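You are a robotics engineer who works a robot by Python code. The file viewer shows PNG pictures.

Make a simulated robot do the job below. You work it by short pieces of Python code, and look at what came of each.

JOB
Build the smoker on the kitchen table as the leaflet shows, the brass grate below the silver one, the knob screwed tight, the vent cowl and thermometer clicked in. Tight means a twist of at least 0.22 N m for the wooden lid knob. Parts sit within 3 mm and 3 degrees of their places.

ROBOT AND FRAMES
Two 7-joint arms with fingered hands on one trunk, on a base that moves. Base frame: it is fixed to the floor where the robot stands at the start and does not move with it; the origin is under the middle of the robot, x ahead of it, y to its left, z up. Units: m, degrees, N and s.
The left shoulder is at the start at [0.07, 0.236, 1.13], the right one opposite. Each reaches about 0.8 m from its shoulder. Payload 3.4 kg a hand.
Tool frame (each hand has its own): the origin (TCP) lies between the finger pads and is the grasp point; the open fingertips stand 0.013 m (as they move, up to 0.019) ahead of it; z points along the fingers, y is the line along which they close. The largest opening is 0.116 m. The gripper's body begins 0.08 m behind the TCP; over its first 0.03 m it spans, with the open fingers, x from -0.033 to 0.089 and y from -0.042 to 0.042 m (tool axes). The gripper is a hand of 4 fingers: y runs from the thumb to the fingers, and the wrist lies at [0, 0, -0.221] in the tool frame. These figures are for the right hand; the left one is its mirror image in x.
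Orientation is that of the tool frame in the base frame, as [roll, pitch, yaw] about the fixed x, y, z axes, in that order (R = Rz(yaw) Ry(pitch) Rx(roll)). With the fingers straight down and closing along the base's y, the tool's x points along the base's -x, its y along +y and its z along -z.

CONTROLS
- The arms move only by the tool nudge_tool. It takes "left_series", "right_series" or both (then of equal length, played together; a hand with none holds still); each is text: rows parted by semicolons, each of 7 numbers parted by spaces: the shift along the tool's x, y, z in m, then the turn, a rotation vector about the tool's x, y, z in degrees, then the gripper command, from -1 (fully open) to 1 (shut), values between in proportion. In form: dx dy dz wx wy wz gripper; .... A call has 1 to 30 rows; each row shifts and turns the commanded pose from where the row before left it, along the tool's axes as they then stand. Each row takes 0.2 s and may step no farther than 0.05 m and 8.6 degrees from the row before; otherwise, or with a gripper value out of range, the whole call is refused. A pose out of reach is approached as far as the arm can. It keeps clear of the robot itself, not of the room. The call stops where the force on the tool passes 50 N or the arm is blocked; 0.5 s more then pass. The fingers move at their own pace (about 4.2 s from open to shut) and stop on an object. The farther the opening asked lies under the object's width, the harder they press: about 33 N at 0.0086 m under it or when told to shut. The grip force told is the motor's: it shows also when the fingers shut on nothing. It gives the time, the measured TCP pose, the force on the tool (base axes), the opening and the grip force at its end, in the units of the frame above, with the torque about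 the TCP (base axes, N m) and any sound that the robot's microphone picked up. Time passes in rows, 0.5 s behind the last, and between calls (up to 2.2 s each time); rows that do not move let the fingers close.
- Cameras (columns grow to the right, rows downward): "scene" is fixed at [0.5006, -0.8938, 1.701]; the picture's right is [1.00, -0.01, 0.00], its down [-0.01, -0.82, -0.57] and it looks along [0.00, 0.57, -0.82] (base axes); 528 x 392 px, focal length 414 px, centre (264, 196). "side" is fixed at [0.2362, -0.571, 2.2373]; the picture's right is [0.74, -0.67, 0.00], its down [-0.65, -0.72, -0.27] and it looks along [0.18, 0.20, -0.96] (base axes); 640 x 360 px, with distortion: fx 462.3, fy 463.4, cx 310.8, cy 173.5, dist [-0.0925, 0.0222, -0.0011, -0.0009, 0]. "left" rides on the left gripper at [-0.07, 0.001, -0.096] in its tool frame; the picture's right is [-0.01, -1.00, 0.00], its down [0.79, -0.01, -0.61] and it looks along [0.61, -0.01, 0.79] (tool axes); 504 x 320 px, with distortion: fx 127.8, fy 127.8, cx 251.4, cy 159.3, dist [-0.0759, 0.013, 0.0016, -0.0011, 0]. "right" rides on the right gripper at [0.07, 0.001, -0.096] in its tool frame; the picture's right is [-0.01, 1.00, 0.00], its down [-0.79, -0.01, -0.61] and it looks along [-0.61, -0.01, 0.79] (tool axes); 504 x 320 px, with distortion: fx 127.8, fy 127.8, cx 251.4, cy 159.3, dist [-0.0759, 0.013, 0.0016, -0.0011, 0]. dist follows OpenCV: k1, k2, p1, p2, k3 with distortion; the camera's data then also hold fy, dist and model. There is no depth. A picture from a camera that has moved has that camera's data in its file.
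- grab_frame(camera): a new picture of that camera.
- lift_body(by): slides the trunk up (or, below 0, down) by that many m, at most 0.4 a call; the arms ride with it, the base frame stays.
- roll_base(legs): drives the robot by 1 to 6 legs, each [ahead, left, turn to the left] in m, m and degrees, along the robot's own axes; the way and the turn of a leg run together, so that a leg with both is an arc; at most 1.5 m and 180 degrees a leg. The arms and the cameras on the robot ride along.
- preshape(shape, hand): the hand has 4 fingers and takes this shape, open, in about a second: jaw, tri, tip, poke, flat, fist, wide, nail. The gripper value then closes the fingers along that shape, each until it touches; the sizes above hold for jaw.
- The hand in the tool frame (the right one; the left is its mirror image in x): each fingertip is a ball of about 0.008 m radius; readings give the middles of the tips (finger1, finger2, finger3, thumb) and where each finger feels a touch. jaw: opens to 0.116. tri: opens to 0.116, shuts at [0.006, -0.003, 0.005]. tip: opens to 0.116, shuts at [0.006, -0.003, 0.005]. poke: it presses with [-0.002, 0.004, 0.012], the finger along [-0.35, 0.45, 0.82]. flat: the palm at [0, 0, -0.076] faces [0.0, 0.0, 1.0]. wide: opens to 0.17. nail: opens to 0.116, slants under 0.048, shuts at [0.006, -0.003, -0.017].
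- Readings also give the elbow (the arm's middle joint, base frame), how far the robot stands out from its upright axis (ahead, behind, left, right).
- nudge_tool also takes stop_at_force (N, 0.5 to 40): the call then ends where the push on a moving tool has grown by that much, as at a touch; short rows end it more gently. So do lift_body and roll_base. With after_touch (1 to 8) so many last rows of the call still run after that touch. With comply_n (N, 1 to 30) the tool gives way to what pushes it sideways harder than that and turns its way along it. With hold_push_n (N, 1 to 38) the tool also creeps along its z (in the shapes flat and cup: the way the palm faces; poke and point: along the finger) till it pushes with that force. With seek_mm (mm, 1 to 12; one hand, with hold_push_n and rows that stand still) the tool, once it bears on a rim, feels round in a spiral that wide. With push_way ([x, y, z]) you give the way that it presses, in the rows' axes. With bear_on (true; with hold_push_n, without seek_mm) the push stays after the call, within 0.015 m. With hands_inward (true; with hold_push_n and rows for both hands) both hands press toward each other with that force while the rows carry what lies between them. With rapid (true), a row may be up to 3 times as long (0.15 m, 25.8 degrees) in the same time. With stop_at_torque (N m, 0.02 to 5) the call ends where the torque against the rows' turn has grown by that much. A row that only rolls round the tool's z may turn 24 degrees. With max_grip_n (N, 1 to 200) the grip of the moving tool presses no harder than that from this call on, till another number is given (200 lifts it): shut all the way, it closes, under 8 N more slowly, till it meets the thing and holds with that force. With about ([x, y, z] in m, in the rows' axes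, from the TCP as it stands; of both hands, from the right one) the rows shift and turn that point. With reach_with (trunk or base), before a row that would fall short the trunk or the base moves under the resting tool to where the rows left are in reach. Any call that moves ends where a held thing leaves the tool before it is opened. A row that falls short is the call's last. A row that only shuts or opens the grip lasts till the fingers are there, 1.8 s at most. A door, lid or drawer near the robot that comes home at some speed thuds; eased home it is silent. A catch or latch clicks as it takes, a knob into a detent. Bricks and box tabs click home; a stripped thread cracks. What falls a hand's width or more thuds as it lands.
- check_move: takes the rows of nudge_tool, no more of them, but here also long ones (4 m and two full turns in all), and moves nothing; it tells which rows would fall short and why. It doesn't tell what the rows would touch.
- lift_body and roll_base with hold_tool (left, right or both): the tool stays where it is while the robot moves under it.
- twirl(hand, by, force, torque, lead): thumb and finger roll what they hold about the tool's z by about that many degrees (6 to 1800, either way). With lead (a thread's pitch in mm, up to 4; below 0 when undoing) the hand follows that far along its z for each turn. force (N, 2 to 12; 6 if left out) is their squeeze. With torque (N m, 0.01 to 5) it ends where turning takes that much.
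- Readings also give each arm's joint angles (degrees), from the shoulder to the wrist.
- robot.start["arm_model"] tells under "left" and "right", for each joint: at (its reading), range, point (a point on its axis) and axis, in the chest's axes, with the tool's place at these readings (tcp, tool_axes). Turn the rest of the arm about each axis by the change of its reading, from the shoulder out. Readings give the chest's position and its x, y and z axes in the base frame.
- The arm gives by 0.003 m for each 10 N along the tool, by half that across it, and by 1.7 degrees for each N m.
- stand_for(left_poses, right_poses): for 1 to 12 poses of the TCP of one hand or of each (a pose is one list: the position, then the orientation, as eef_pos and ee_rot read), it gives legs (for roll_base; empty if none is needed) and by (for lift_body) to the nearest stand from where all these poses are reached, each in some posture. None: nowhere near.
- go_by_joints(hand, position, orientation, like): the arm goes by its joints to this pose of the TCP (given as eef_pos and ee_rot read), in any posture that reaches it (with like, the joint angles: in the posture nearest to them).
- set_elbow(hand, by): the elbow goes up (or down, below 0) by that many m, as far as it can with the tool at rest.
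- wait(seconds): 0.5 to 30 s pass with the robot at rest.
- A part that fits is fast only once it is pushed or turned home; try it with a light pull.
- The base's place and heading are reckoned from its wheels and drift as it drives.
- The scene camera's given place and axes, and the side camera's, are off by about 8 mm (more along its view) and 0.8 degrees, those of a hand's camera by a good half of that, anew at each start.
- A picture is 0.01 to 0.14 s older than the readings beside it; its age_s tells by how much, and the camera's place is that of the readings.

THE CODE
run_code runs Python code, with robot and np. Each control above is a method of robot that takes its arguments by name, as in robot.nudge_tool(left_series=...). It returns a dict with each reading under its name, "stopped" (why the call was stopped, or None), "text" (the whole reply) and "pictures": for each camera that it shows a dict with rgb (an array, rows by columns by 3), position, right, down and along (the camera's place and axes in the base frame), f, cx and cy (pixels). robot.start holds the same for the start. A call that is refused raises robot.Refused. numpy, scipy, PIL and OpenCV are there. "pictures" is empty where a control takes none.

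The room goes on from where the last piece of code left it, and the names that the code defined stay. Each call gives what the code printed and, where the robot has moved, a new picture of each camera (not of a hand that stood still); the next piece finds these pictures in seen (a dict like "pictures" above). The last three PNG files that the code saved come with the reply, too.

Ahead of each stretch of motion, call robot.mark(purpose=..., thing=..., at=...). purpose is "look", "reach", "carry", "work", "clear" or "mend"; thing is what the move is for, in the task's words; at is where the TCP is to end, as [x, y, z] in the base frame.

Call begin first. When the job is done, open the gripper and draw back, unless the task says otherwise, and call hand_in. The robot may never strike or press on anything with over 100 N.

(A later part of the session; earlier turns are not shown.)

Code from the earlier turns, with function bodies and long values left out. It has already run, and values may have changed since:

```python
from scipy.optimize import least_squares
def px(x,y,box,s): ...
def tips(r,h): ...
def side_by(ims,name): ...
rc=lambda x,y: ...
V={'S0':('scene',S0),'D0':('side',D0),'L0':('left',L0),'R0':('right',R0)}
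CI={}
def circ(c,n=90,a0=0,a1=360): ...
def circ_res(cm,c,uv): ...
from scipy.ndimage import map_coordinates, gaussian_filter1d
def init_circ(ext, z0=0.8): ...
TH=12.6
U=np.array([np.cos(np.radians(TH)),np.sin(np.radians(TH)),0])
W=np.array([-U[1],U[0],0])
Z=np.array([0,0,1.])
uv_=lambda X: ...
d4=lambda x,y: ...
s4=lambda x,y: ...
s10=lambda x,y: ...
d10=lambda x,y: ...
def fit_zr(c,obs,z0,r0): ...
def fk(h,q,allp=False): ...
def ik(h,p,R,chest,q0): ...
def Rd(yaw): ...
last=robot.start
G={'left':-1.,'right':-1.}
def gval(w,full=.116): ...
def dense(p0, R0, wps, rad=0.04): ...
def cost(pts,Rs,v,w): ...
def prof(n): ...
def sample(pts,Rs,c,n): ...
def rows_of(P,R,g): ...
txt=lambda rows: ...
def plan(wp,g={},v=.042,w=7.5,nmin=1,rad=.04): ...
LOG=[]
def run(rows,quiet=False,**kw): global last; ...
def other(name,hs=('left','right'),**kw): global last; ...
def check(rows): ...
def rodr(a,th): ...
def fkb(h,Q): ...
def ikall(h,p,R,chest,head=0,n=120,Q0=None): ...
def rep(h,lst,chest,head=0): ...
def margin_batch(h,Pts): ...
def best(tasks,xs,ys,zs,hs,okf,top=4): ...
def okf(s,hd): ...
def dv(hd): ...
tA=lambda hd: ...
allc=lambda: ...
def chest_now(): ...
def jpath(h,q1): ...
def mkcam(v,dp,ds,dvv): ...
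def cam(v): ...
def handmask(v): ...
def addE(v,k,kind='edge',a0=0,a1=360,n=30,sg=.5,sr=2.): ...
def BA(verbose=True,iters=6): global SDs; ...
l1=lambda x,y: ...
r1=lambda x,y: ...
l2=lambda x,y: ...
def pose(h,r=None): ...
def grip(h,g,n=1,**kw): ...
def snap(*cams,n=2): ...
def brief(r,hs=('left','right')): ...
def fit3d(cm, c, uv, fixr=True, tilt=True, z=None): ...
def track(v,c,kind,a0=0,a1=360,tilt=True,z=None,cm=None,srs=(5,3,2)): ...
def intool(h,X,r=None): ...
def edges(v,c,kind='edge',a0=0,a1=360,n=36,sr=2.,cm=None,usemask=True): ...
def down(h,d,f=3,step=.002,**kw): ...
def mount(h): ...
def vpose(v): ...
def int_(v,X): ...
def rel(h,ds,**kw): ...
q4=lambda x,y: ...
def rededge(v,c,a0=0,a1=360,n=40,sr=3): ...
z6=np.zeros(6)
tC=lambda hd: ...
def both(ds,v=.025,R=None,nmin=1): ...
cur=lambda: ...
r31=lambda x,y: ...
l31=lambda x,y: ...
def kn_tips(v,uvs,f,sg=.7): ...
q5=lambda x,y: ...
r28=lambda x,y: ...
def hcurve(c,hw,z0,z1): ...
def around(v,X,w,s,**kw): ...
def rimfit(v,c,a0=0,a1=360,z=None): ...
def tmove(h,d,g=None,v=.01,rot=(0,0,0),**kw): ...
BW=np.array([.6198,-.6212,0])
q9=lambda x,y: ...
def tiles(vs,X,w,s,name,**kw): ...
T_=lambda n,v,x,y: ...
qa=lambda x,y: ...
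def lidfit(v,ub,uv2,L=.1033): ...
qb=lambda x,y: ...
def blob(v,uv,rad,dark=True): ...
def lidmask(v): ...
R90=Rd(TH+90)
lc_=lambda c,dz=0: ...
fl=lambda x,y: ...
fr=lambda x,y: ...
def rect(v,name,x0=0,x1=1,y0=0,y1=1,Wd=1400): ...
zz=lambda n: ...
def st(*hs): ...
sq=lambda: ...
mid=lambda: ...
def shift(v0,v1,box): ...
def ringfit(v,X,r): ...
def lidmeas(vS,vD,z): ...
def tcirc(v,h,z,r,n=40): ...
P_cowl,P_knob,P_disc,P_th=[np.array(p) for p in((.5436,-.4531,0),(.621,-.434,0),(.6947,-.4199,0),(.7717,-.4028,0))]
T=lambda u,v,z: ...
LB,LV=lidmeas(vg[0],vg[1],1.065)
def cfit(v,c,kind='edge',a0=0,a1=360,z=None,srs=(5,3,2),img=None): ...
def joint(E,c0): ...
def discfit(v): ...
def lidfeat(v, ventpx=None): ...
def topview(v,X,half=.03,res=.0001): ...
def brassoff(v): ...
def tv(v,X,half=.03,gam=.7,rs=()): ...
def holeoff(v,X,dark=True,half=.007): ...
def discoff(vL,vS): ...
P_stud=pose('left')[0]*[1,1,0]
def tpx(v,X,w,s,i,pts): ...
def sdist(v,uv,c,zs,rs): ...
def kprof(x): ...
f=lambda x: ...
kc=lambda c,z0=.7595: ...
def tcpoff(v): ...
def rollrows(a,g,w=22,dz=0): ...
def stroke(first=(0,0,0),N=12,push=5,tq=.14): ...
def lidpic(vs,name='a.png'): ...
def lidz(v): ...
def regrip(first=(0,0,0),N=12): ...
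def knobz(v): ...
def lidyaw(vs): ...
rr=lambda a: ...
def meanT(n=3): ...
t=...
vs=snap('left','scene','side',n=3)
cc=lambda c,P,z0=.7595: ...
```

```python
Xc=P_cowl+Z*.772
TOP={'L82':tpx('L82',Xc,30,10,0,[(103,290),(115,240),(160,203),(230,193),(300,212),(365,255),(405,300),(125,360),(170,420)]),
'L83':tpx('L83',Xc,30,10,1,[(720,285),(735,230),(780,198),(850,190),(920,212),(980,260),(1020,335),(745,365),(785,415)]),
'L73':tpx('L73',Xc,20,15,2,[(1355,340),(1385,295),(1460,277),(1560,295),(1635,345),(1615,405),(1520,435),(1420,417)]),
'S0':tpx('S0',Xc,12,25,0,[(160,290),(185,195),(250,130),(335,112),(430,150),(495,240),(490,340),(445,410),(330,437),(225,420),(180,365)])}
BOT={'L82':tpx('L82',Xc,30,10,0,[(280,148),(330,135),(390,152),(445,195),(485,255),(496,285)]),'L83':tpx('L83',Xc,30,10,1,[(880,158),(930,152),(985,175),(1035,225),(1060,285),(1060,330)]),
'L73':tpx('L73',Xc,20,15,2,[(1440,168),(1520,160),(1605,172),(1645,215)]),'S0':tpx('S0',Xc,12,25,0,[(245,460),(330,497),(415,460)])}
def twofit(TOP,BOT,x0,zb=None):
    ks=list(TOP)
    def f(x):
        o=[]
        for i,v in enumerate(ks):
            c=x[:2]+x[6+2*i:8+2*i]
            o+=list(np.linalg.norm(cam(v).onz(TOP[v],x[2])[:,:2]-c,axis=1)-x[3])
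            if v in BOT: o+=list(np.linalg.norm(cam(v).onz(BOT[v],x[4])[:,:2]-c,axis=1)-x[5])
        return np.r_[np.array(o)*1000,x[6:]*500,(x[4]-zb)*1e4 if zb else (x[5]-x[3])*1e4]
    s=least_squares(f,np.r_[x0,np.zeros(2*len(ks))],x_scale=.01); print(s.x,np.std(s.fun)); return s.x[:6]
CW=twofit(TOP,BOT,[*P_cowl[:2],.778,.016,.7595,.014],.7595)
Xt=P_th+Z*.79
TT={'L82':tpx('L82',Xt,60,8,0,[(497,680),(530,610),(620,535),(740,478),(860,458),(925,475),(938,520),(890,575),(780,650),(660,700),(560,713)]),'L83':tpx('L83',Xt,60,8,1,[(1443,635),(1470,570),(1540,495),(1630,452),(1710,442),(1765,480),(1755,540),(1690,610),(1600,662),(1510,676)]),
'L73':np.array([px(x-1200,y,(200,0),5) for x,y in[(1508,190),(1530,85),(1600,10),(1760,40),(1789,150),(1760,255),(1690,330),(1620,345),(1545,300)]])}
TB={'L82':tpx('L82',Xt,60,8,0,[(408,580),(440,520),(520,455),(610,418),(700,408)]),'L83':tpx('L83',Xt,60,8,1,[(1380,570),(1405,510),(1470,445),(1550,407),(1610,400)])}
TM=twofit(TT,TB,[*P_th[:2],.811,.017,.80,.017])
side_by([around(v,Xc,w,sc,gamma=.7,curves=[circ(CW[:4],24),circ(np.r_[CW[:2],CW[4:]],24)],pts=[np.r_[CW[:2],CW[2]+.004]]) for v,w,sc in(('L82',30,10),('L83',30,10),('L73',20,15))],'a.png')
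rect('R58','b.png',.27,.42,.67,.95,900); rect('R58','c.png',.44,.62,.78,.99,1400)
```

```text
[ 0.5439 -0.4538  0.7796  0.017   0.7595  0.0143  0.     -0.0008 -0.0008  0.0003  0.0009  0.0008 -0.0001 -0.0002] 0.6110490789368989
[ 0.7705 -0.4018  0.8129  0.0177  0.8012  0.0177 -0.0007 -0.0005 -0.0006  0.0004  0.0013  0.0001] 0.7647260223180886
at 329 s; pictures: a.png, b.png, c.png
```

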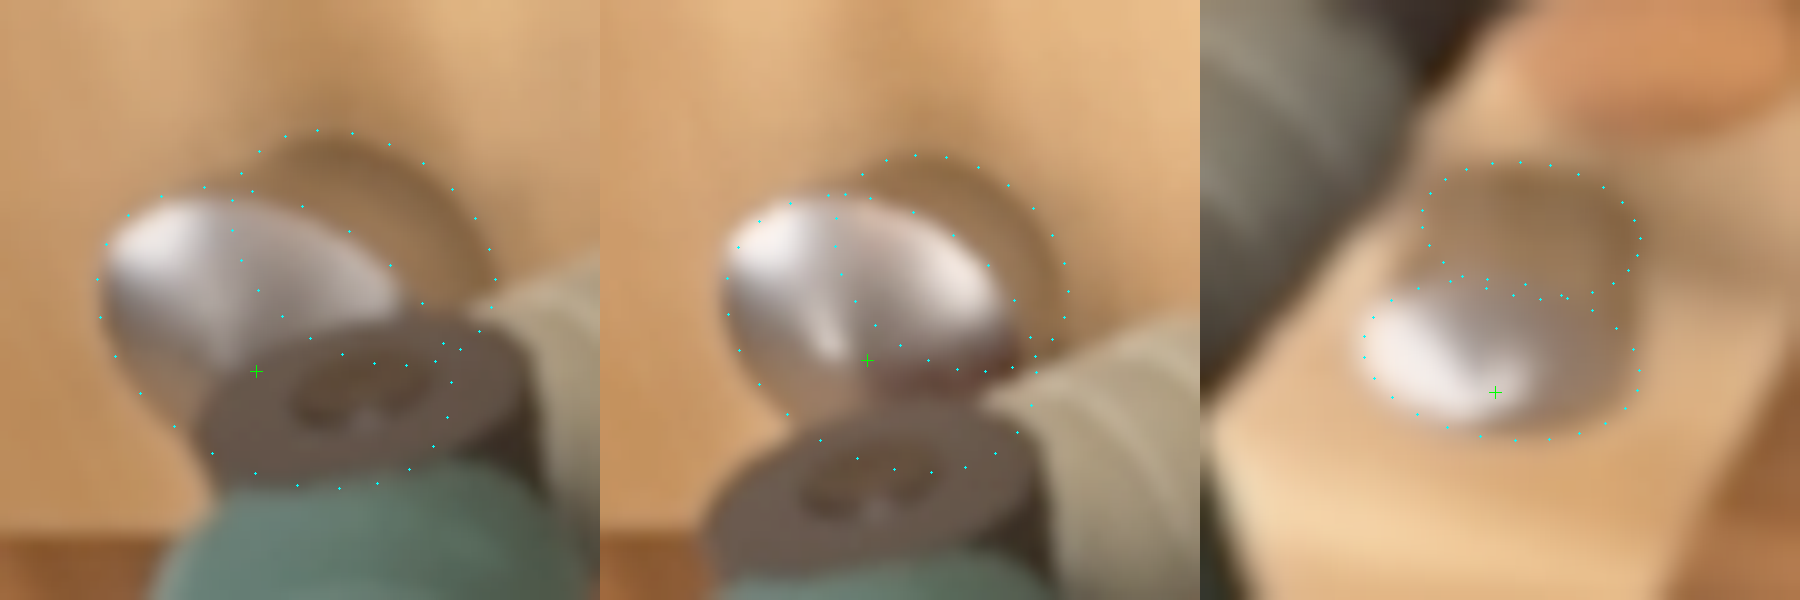

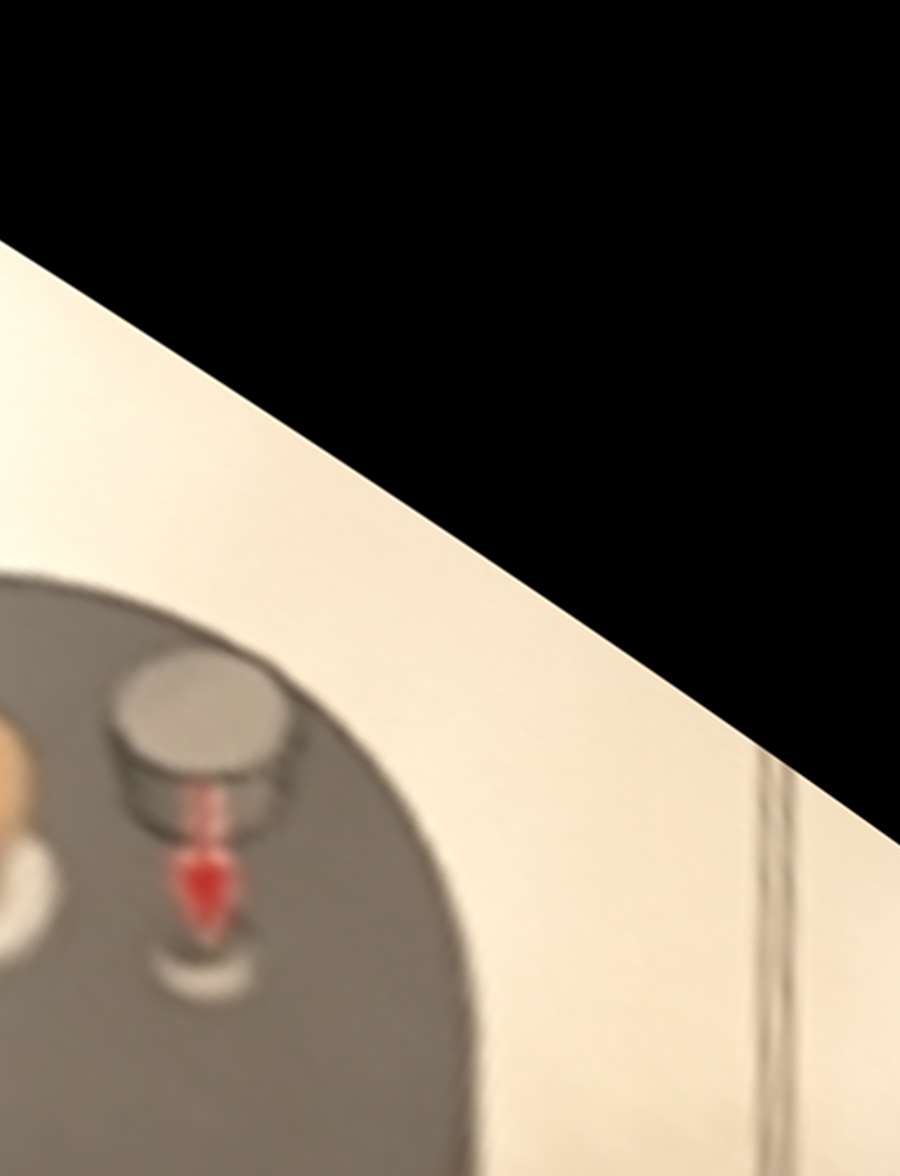

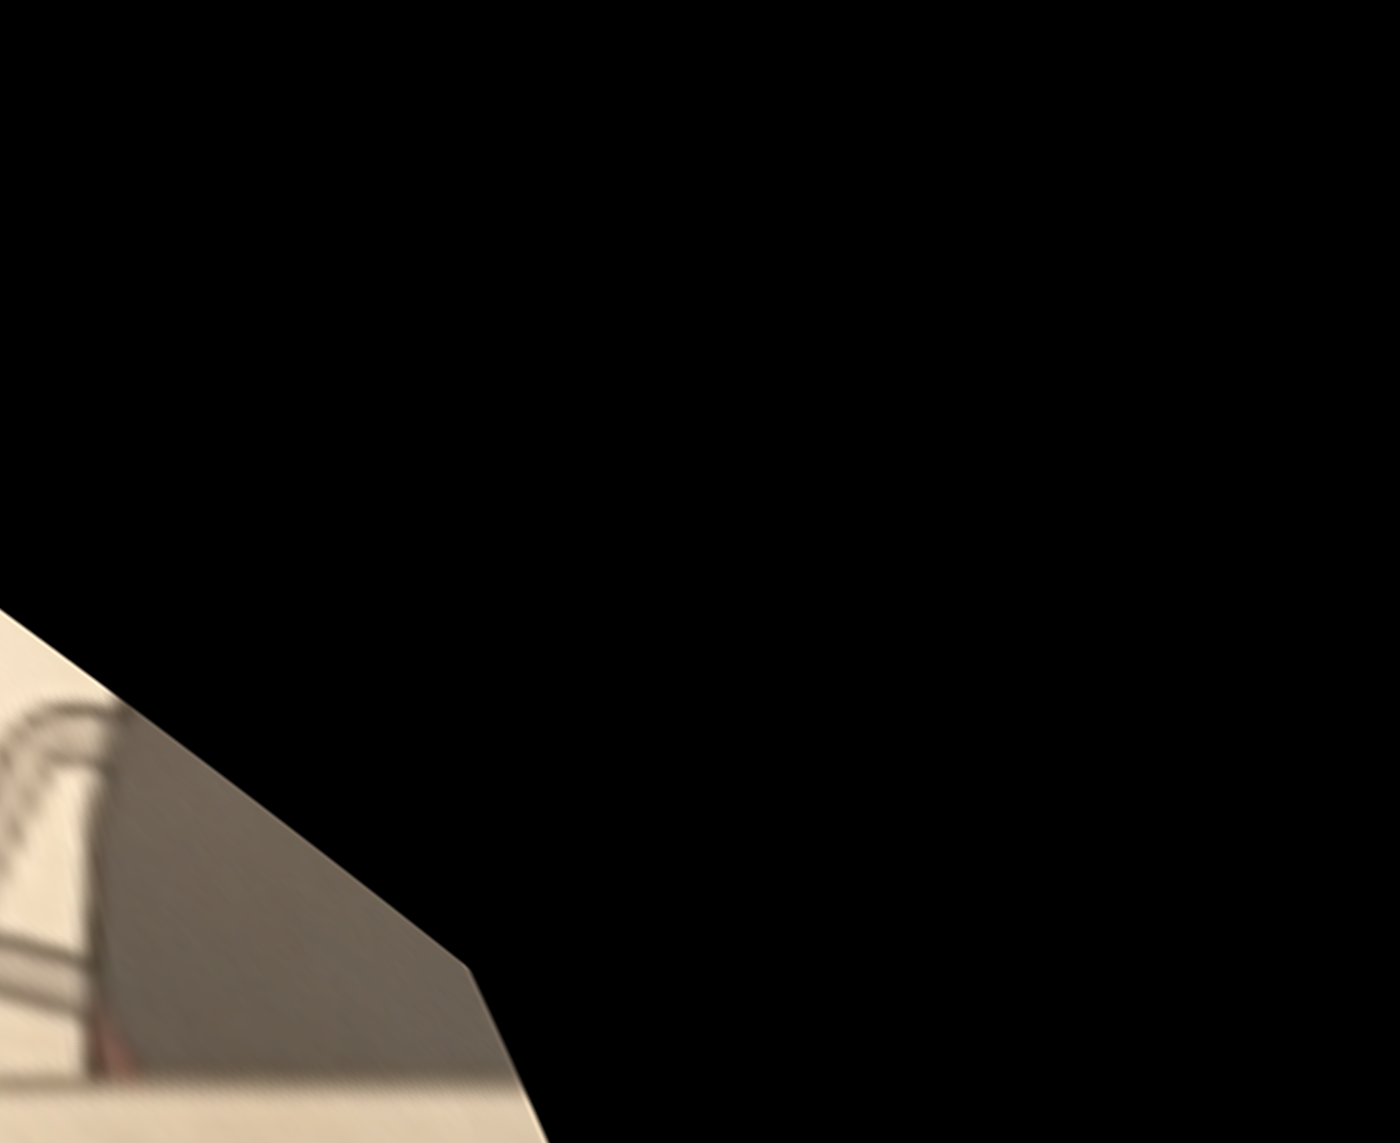

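```python
robot.mark(purpose='clear',thing='wooden lid knob',at=list(map(float,P_stud+Z*1.13)))
g=gval(.034)
run({'left':[np.r_[0,0,-.001,0,0,-1.5,1],np.r_[0,0,-.002,0,0,0,g],np.r_[z6,g]]},quiet=True); st('left')
P_c=np.r_[CW[:2],0]
robot.mark(purpose='reach',thing='vent cowl',at=list(map(float,P_c+Z*.782)))
p,R=pose('left'); y0=np.degrees(np.arctan2(-R[1,0],-R[0,0])); print(y0-TH)
if last['left_grip_width']>.028:
    rows=plan({'left':[(p*[1,1,0]+Z*1.135,Rd(y0+35),.02),(T(.455,-.63,1.125),Rd(y0+145),.04),(T(.44,-.53,1.07),R90,.05),(T(.435,-.53,.87),R90,.03),(P_c+W*.004+Z*.818,R90)]},v=.042,w=22); check(rows); run(rows,quiet=True,rapid=True); st('left')
    vs=snap('left','scene','side',n=3); LB,LV=lidmeas(vs[1],vs[2],1.065); ST=(LB+LV)/2*[1,1,0]
    side_by([tv(vs[0],P_c+Z*.7795,rs=[.017]),tv(vs[0],P_c+Z*.7595,rs=[.0143])],'a.png')
    tiles(vs[1:],ST+Z*1.07,45,10,'b',curves=[circ(np.r_[ST[:2],1.0595,.022],30),circ(np.r_[ST[:2],1.0925,.0163],30)])
```

```text
t 329.9 None []
  left uv [ 0.4683 -0.7391  1.0874] [179.4, 0.1, 25.5] F(uvz) [-0.3  0.4  0.7] T [0.01, -0.03, 0.0] w 0.0368 0.1 [91.9, 5.4, -86.5, 91.6, -88.3, 93.1, -158.2] []
-167.6256944323177
20 rows: every row is in reach
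left fingertips at the last pose, as now bent (base frame): [[0.514, -0.432, 0.815], [0.523, -0.469, 0.814], [0.574, -0.457, 0.815], [0.565, -0.421, 0.814]]
t 334.4 None []
  left uv [ 0.4338 -0.5548  0.8202] [-179.7, 0.4, -76.7] F(uvz) [-0.9  0.2  0.1] T [-0.04, -0.01, -0.02] w 0.0345 0.1 [70.9, 33.5, -116.9, 112.7, -122.5, 64.4, 104.2] []
['L94', 'S94', 'D94']
brass [0.0014 0.0549 1.0646] vent [-0.0009 -0.0491  1.064 ] mid [0.0003 0.0029 1.0643] yaw 11.34
at 334 s; pictures: scene, left, side, a.png, b.png
```

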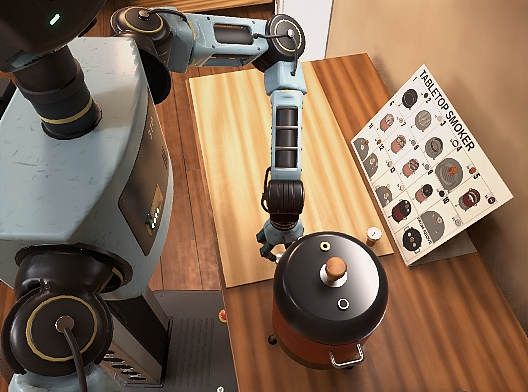

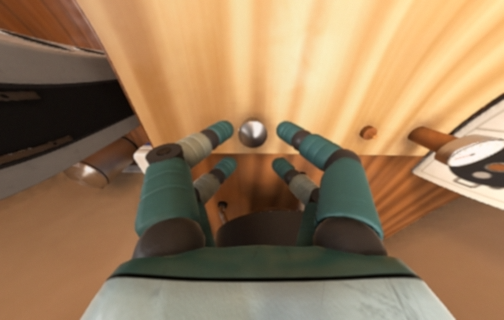

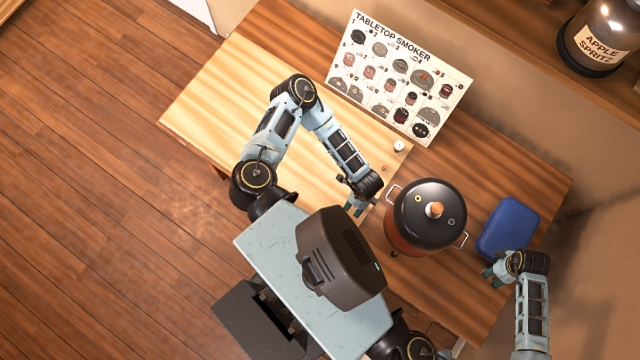

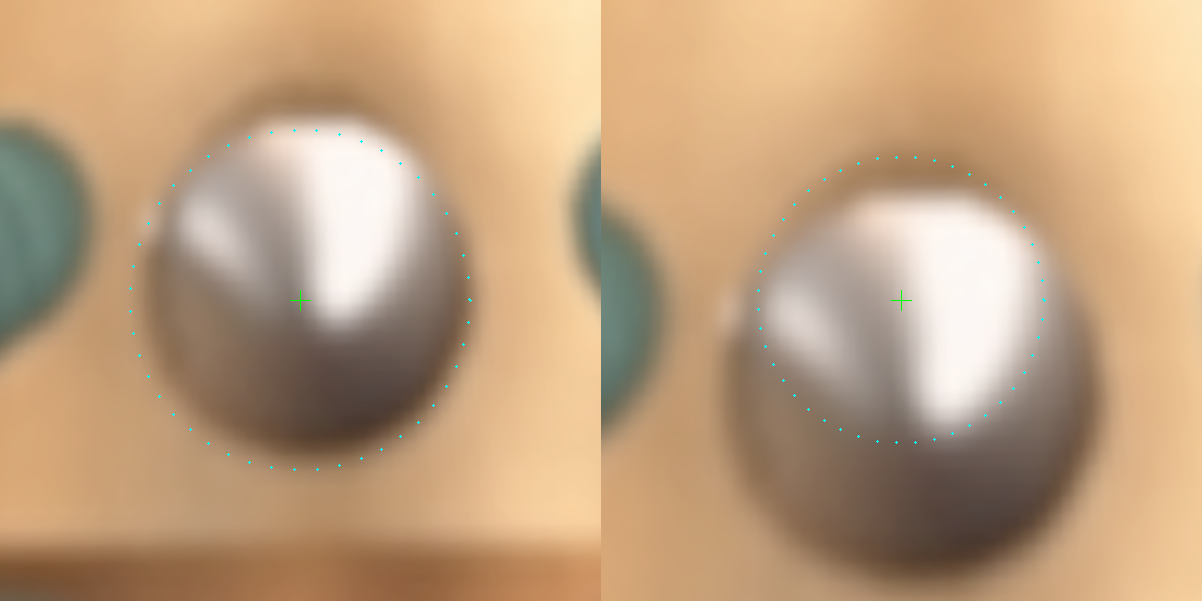

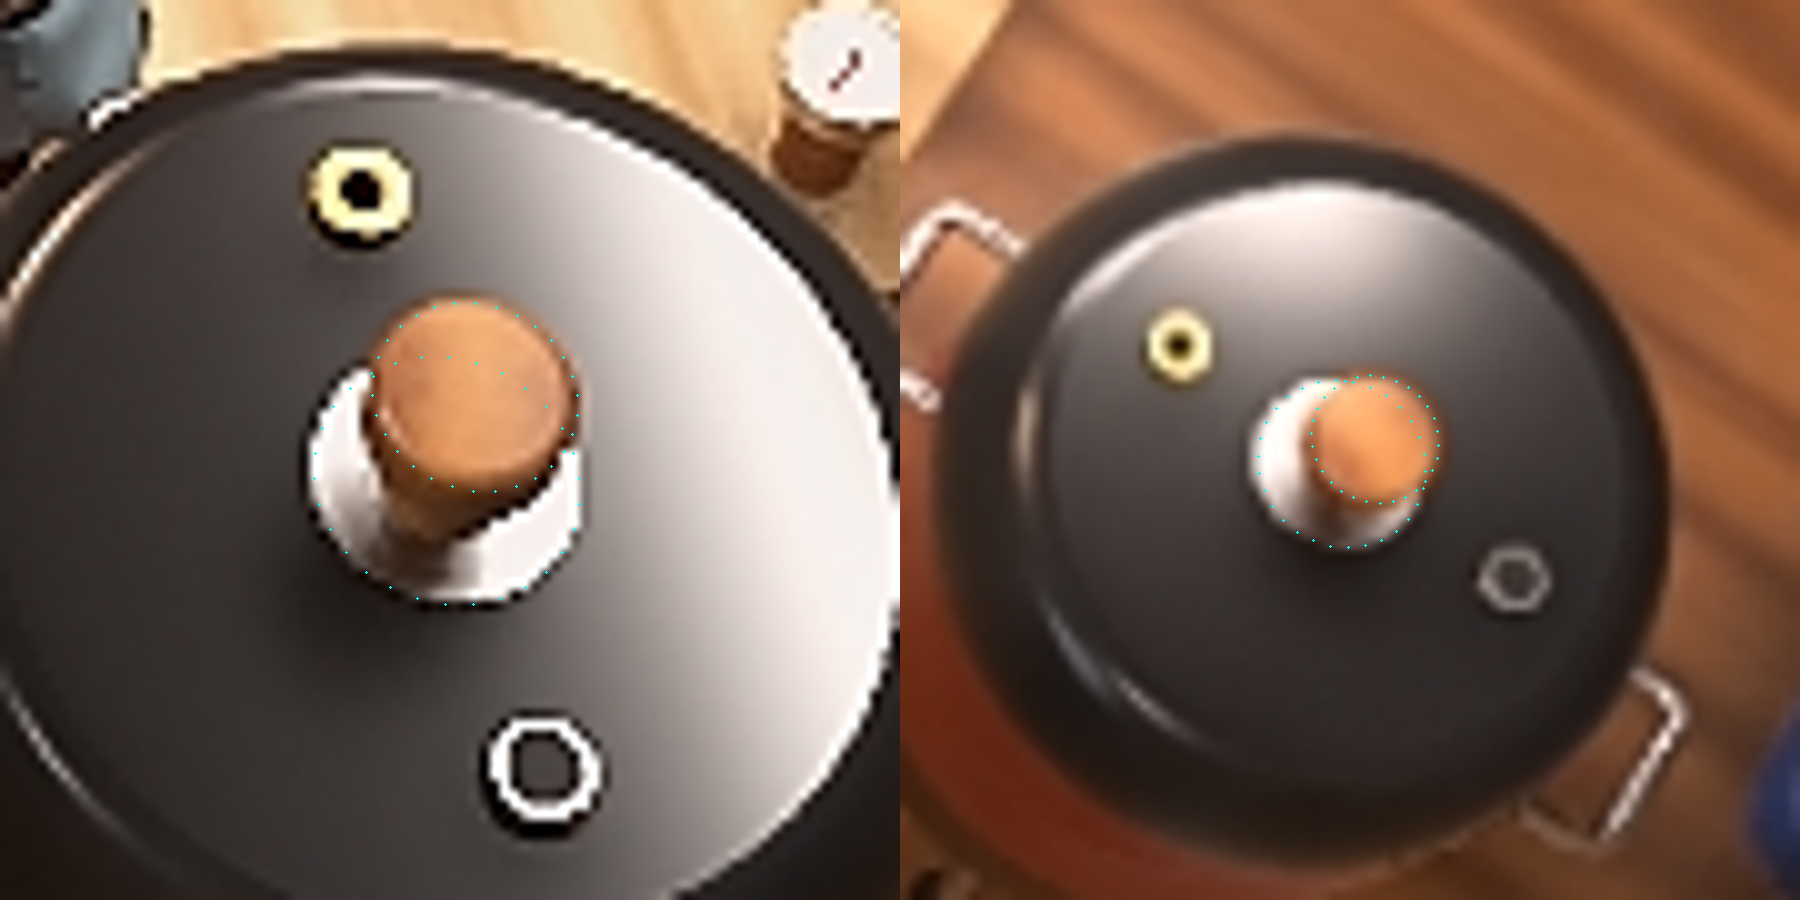

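```python
def feat(v0,v1,X,w=7):
    u=cam(v0).proj(X); c=u.round().astype(int); s=shift(v0,v1,(c[0]-w,c[1]-w,c[0]+w,c[1]+w)); return (uv_(cam(v0).onz(u+s[0],X[2])-X)[:2]*1000).round(2),round(s[1],3)
foot=cam('S70').onz(np.array([272,339]),.752); print(uv_(foot-BW))
def stackmove(a,b):
    for c in'SD':
        print(c,'foot',feat(c+a,c+b,foot,6),'handle R',feat(c+a,c+b,BW-W*.122+Z*.975-U*.02,6),feat(c+a,c+b,BW-W*.122+Z*.975+U*.02,6))
    print('handle L',feat('D'+a,'D'+b,BW+W*.122+Z*.975+U*.02,5))
stackmove('70','94'); stackmove('62','70')
print({k:(uv_(CI[k][:3]-BW),CI[k][3]) for k in CI if np.linalg.norm(CI[k][:2]-BW[:2])<.02})
side_by([around(v,BW+Z*.97,80,6,gamma=.7) for v in('S70','S94')],'a.png')
side_by([around(v,BW+Z*.97,60,8,gamma=.7) for v in('D70','D94')],'b.png')
```

```text
[-0.1007  0.0017  0.752 ]
S foot (array([-0.17,  0.24]), 0.914) handle R (array([ 0.18, -0.14]), 0.925) (array([-0.12,  0.72]), 0.472)
D foot (array([-0.05,  0.39]), 0.958) handle R (array([0.67, 0.28]), 0.665) (array([0.1 , 0.15]), 0.952)
Traceback (most recent call last):
  File "code133", line 8, in <module>
    stackmove('70','94'); stackmove('62','70')
    ~~~~~~~~~^^^^^^^^^^^
  File "code133", line 7, in stackmove
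    print('handle L',feat('D'+a,'D'+b,BW+W*.122+Z*.975+U*.02,5))
                     ~~~~^^^^^^^^^^^^^^^^^^^^^^^^^^^^^^^^^^^^^^
  File "code133", line 2, in feat
    u=cam(v0).proj(X); c=u.round().astype(int); s=shift(v0,v1,(c[0]-w,c[1]-w,c[0]+w,c[1]+w)); return (uv_(cam(v0).onz(u+s[0],X[2])-X)[:2]*1000).round(2),round(s[1],3)
                                                  ~~~~~^^^^^^^^^^^^^^^^^^^^^^^^^^^^^^^^^^^^^
  File "code95", line 8, in shift
    M=np.eye(2,3,dtype=np.float32); cc,M=cv2.findTransformECC(a,b,M,cv2.MOTION_TRANSLATION,(3,100,1e-6),None,1); return M[:,2],cc
                                         ~~~~~~~~~~~~~~~~~~~~^^^^^^^^^^^^^^^^^^^^^^^^^^^^^^^^^^^^^^^^^^^^^^^^^^
cv2.error: OpenCV(4.12.0) /io/opencv/modules/video/src/ecc.cpp:589: error: (-7:Iterations do not converge) The algorithm stopped before its convergence. The correlation is going to be minimized. Images may be uncorrelated or non-overlapped in function 'findTransformECC'
at 334 s; pictures: none, as the robot has not moved
```

```python
print({k:(uv_(CI[k][:3]-BW),CI[k][3].round(4)) for k in CI if np.linalg.norm(CI[k][:2]-BW[:2])<.02})
# barrel handles in the side camera: bar position on both sides
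def bar(v,s):
    cm=cam(v); im=V[v][1]['rgb'].astype(float)[...,2]; out=[]
    for r in np.arange(.112,.136,.0002):
        q=cm.proj(np.array([BW+W*s*r+U*t+Z*.978 for t in np.linspace(-.015,.015,15)])); out.append((map_coordinates(im,[q[:,1],q[:,0]],order=3).mean(),r))
    o=np.array(out); w=np.clip(o[:,0]-(o[:,0].max()+o[:,0].min())/2,0,None); return (w@o[:,1]/w.sum()).round(4)
def posts(v,s):
    cm=cam(v); im=V[v][1]['rgb'].astype(float)[...,2]; res=[]
    for sg in(-1,1):
        ts=sg*np.arange(.016,.036,.0002); a=np.array([(lambda q:map_coordinates(im,[q[:,1],q[:,0]],order=3).mean())(cm.proj(np.array([BW+W*s*r+U*t+Z*.978 for r in np.linspace(.110,.116,6)]))) for t in ts]); w=np.clip(a-(a.max()+a.min())/2,0,None); res.append(w@ts/w.sum())
    return np.mean(res).round(4)
for v in('D62','D70','D80','D94'): print(v,bar(v,1),bar(v,-1),posts(v,1),posts(v,-1))
print('S62',bar('S62',1),bar('S62',-1),posts('S62',-1),'S94',bar('S94',-1),posts('S94',-1))
side_by([tv(v,BW+Z*1.011,half=.135,rs=[.0985,.095]) for v in('S62','D62','D94')],'a.png')
side_by([around(v,BW+Z*.97,60,8,gamma=.7) for v in('D70','D94')],'b.png')
```

```text
{'bowl_rim': (array([-0.0007,  0.0008,  0.8754]), np.float64(0.0986)), 'ledge_o': (array([0.001 , 0.0027, 0.8214]), np.float64(0.0822)), 'ledge_i': (array([-0.0005,  0.0009,  0.8256]), np.float64(0.0723)), 'bowl_floor': (array([-0.0006,  0.0008,  0.796 ]), np.float64(0.0498)), 'box_pl': (array([-0.0021,  0.0015,  0.8659]), np.float64(0.0256)), 'ring_pl': (array([0.0003, 0.0019, 0.8653]), np.float64(0.0676))}
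D62 0.125 0.1204 0.0004 -0.0033
D70 0.1255 0.1201 0.0002 -0.0029
D80 0.1249 0.1201 0.0005 -0.0028
D94 0.1254 0.1201 0.0006 -0.0032
S62 0.1225 0.1212 -0.0021 S94 0.1209 -0.0019
at 334 s; pictures: a.png, b.png
```

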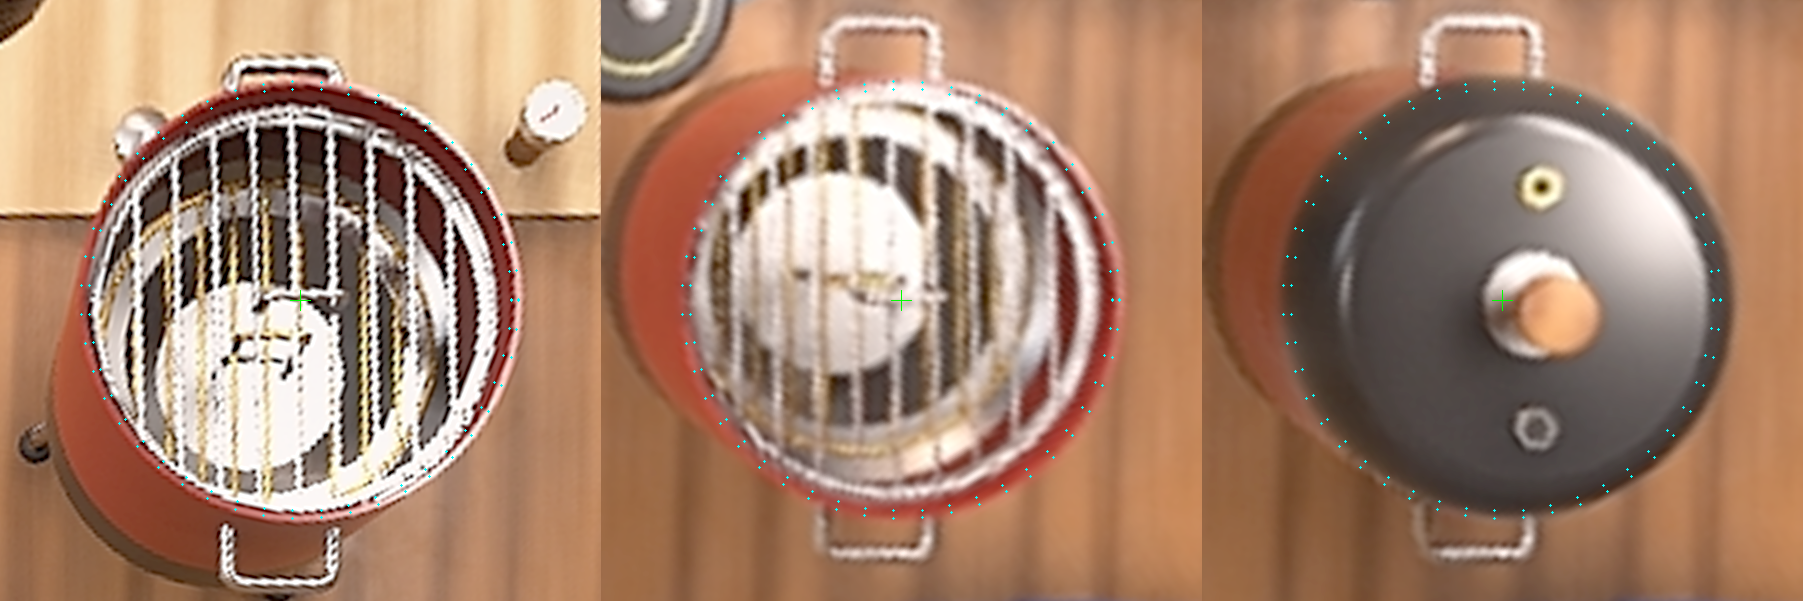

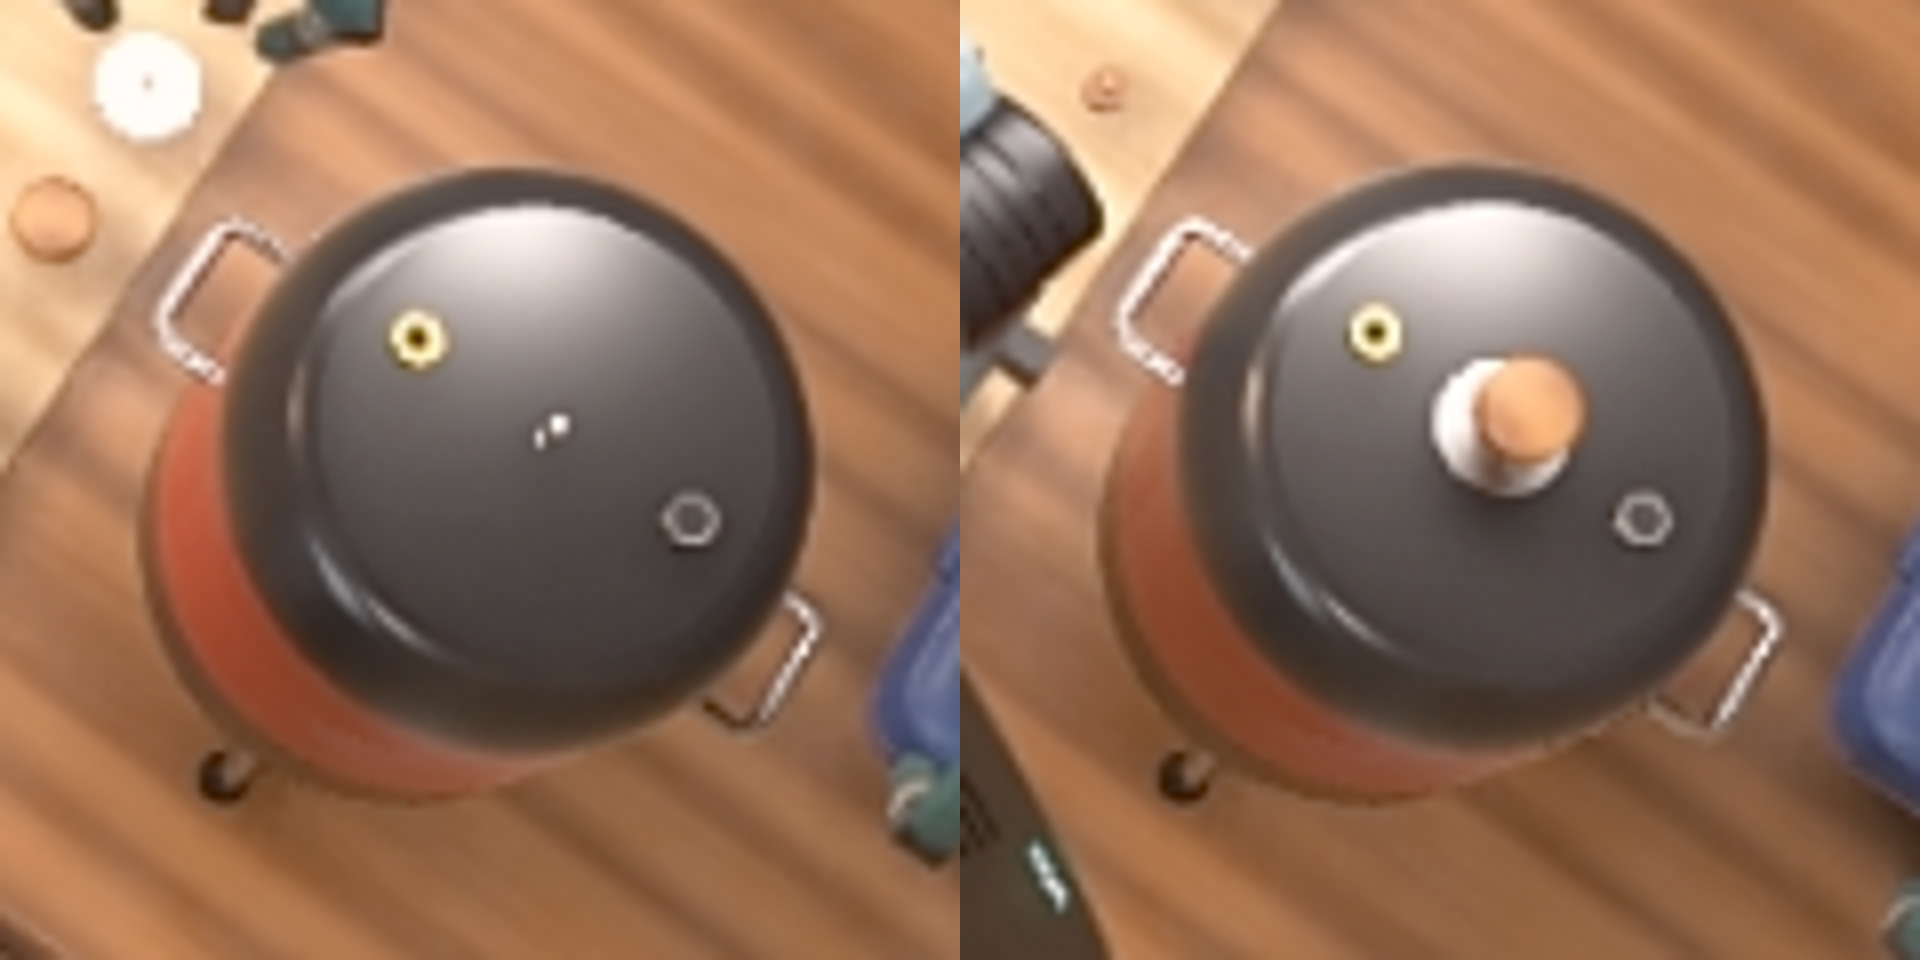

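```python
P_c2=P_c+U*.001+W*.001
p0=pose('left')[0]; dv=p0-vpose('L94')[0]
rows=plan({'left':[(P_c2+dv+Z*.80,R90,.008),(P_c2+dv*[1,1,.5]+Z*.7835,R90)]},v=.015); run(rows,quiet=True); st('left')
v=snap('left',n=4)[0]; p,R=vpose(v); print(p,int_(v,P_c2+Z*.778))
side_by([tv(v,p*[1,1,0]+Z*.779,rs=[.017],gam=.8),tv(v,p*[1,1,0]+Z*.7595,rs=[.014],gam=1.3),around(v,p-Z*.008,30,10,gamma=1.2)],'a.png')
```

```text
t 335.8 None []
  left uv [ 0.4312 -0.5606  0.7827] [-179.9, 0.0, -76.7] F(uvz) [-0.5 -0.1  0.9] T [-0.01, 0.02, 0.02] w 0.0345 0.0 [66.3, 30.6, -117.6, 105.8, -125.1, 60.7, 103.2] []
['L95']
[ 0.5452 -0.4544  0.7822] [-0.0018  0.0002  0.0041]
at 336 s; pictures: scene, left, side, a.png
```

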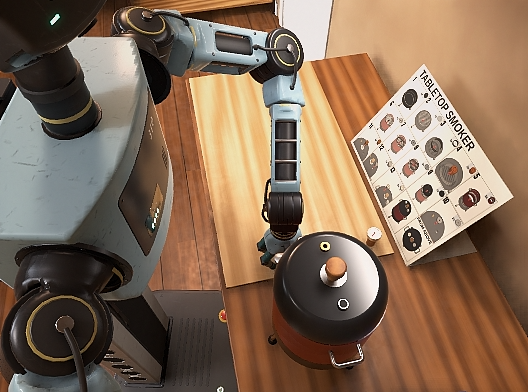

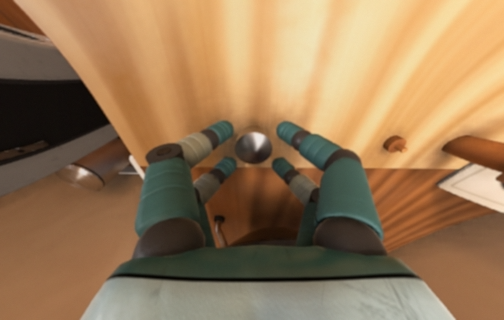

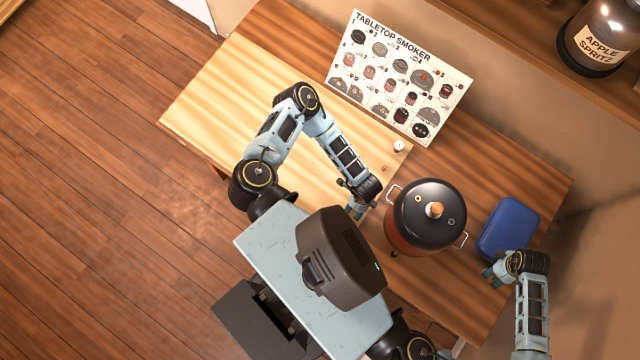

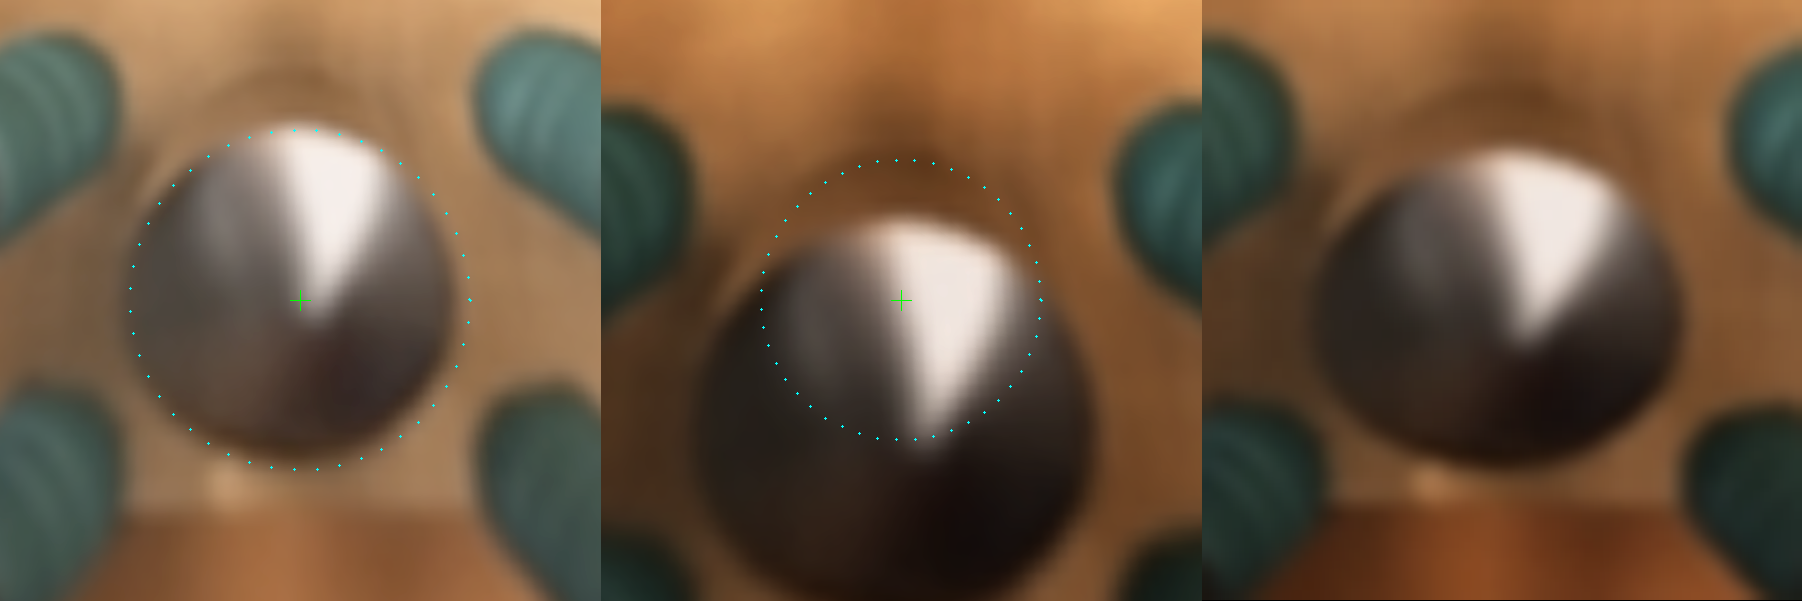

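```python
run({'left':[np.r_[-.0008,.0009,.0003,0,0,0,G['left']],np.r_[z6,G['left']]]+[np.r_[z6,1]]*2},quiet=True,max_grip_n=8); st('left'); print(last['left_fingertips'])
v=snap('left',n=4)[0]; p,R=vpose(v); ims=[tv(v,p-Z*.003,rs=[.0167],gam=.8)]
if not last['stopped'] and last['left_grip_width']>.002 and '-,' not in str(last.get('left_touch')) and '-]' not in str(last.get('left_touch')):
    robot.mark(purpose='carry',thing='vent cowl',at=list(map(float,LV*[1,1,0]+Z*1.079)))
    tmove('left',[0,0,-.02],v=.007,quiet=True); st('left')
    v2=snap('left',n=4)[0]; p,R=vpose(v2); ims.append(tv(v2,p-Z*.003,rs=[.0167],gam=.8))
side_by(ims,'a.png'); print(last.get('left_touch'))
```

```text
t 337.9 None []
  left uv [ 0.4312 -0.5592  0.7816] [-179.8, 0.0, -76.7] F(uvz) [-0.  -0.6  0.1] T [0.01, 0.03, 0.0] w 0.0119 8.0 [66.2, 30.8, -117.7, 105.9, -125.4, 60.6, 103.4] ['left_touch: [[-0.0139, 0.0063, 0.0018], [0.0148, 0.0113, 0.0042], [0.0152, -0.0115, 0.0038], [-0.0139, -0.006, 0.0029]]']
[[-0.0188, 0.0094, 0.0011], [0.0186, 0.0146, 0.0034], [0.0189, -0.0154, 0.0042], [-0.0179, -0.0084, 0.0041]]
['L96']
t 339.5 None []
  left uv [ 0.4329 -0.5583  0.8026] [-179.8, 0.0, -76.7] F(uvz) [ 0.2 -0.1 -0.3] T [-0.01, -0.02, 0.0] w 0.0108 7.8 [68.2, 32.6, -116.7, 109.8, -124.3, 62.9, 103.7] ['left_touch: [[-0.0145, 0.0046, 0.0018], [0.0138, 0.0093, 0.0044], [0.0155, -0.0108, 0.0036], [-0.0146, -0.0051, 0.0018]]']
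['L97']
[[-0.0145, 0.0046, 0.0018], [0.0138, 0.0093, 0.0044], [0.0155, -0.0108, 0.0036], [-0.0146, -0.0051, 0.0018]]
at 340 s; pictures: scene, left, side, a.png
```

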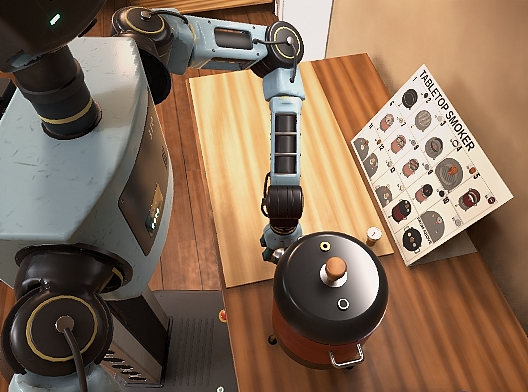

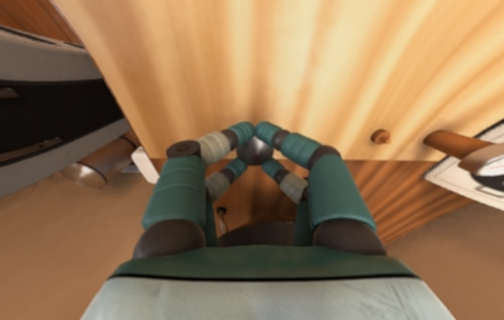

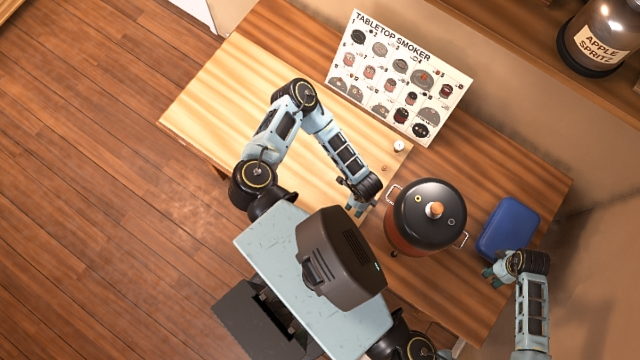

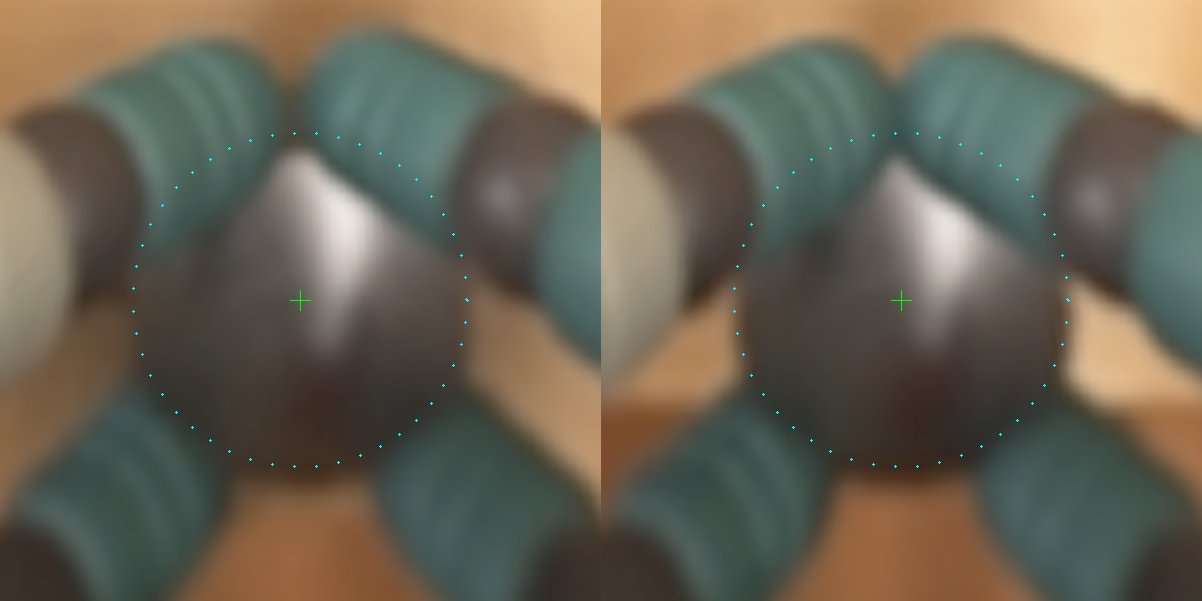

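```python
Pv=(LV-U*.001-W*.001)*[1,1,0]
rows=plan({'left':[(T(.435,-.53,.845),R90,.02),(T(.44,-.53,1.14),R90,.08),(T(.445,-.70,1.14),R90,.04),(Pv-W*.002+Z*1.137,R90,.02),(Pv+Z*1.102,R90)]},v=.036); check(rows); run(rows,quiet=True); st('left')
vs=snap('left','scene','side',n=4); v=vs[0]; p,R=vpose(v); print(uv_(p-LV))
def cowlpic(vs):
    v=vs[0]; p,R=vpose(v); z=(p[2]+pose('left')[0][2])/2
    side_by([tv(v,p-Z*.003,rs=[.0167],gam=.8),tv(v,ST+Z*1.0595,rs=[.022]),tv(v,LB,rs=[.009])],'a.png')
    side_by([tv(vs[1],LV*[1,1,0]+Z*(z-.003),rs=[.0167]),tv(vs[1],LV*[1,1,0]+Z*(z-.0225),rs=[.014],gam=.5),tv(vs[1],LV,rs=[.009],gam=.5)],'b.png')
cowlpic(vs)
```

```text
20 rows: every row is in reach
left fingertips at the last pose, as now bent (base frame): [[0.618, -0.65, 1.1], [0.62, -0.688, 1.098], [0.649, -0.681, 1.098], [0.632, -0.646, 1.1]]
t 344.2 None []
  left uv [ 0.4657 -0.7933  1.1004] [179.7, 0.1, -77.2] F(uvz) [-0.5 -0.7 -0.5] T [-0.01, -0.01, 0.02] w 0.0115 8.1 [101.4, -6.5, -94.2, 76.3, -77.5, 87.3, 95.0] ['left_touch: [[-0.014, 0.006, 0.0037], [0.0151, 0.0109, 0.0034], [0.0147, -0.011, 0.0046], [-0.0135, -0.0047, 0.0025]]']
['L98', 'S98', 'D98']
[-0.0035 -0.0041  0.0354]
at 344 s; pictures: scene, left, side, a.png, b.png
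```

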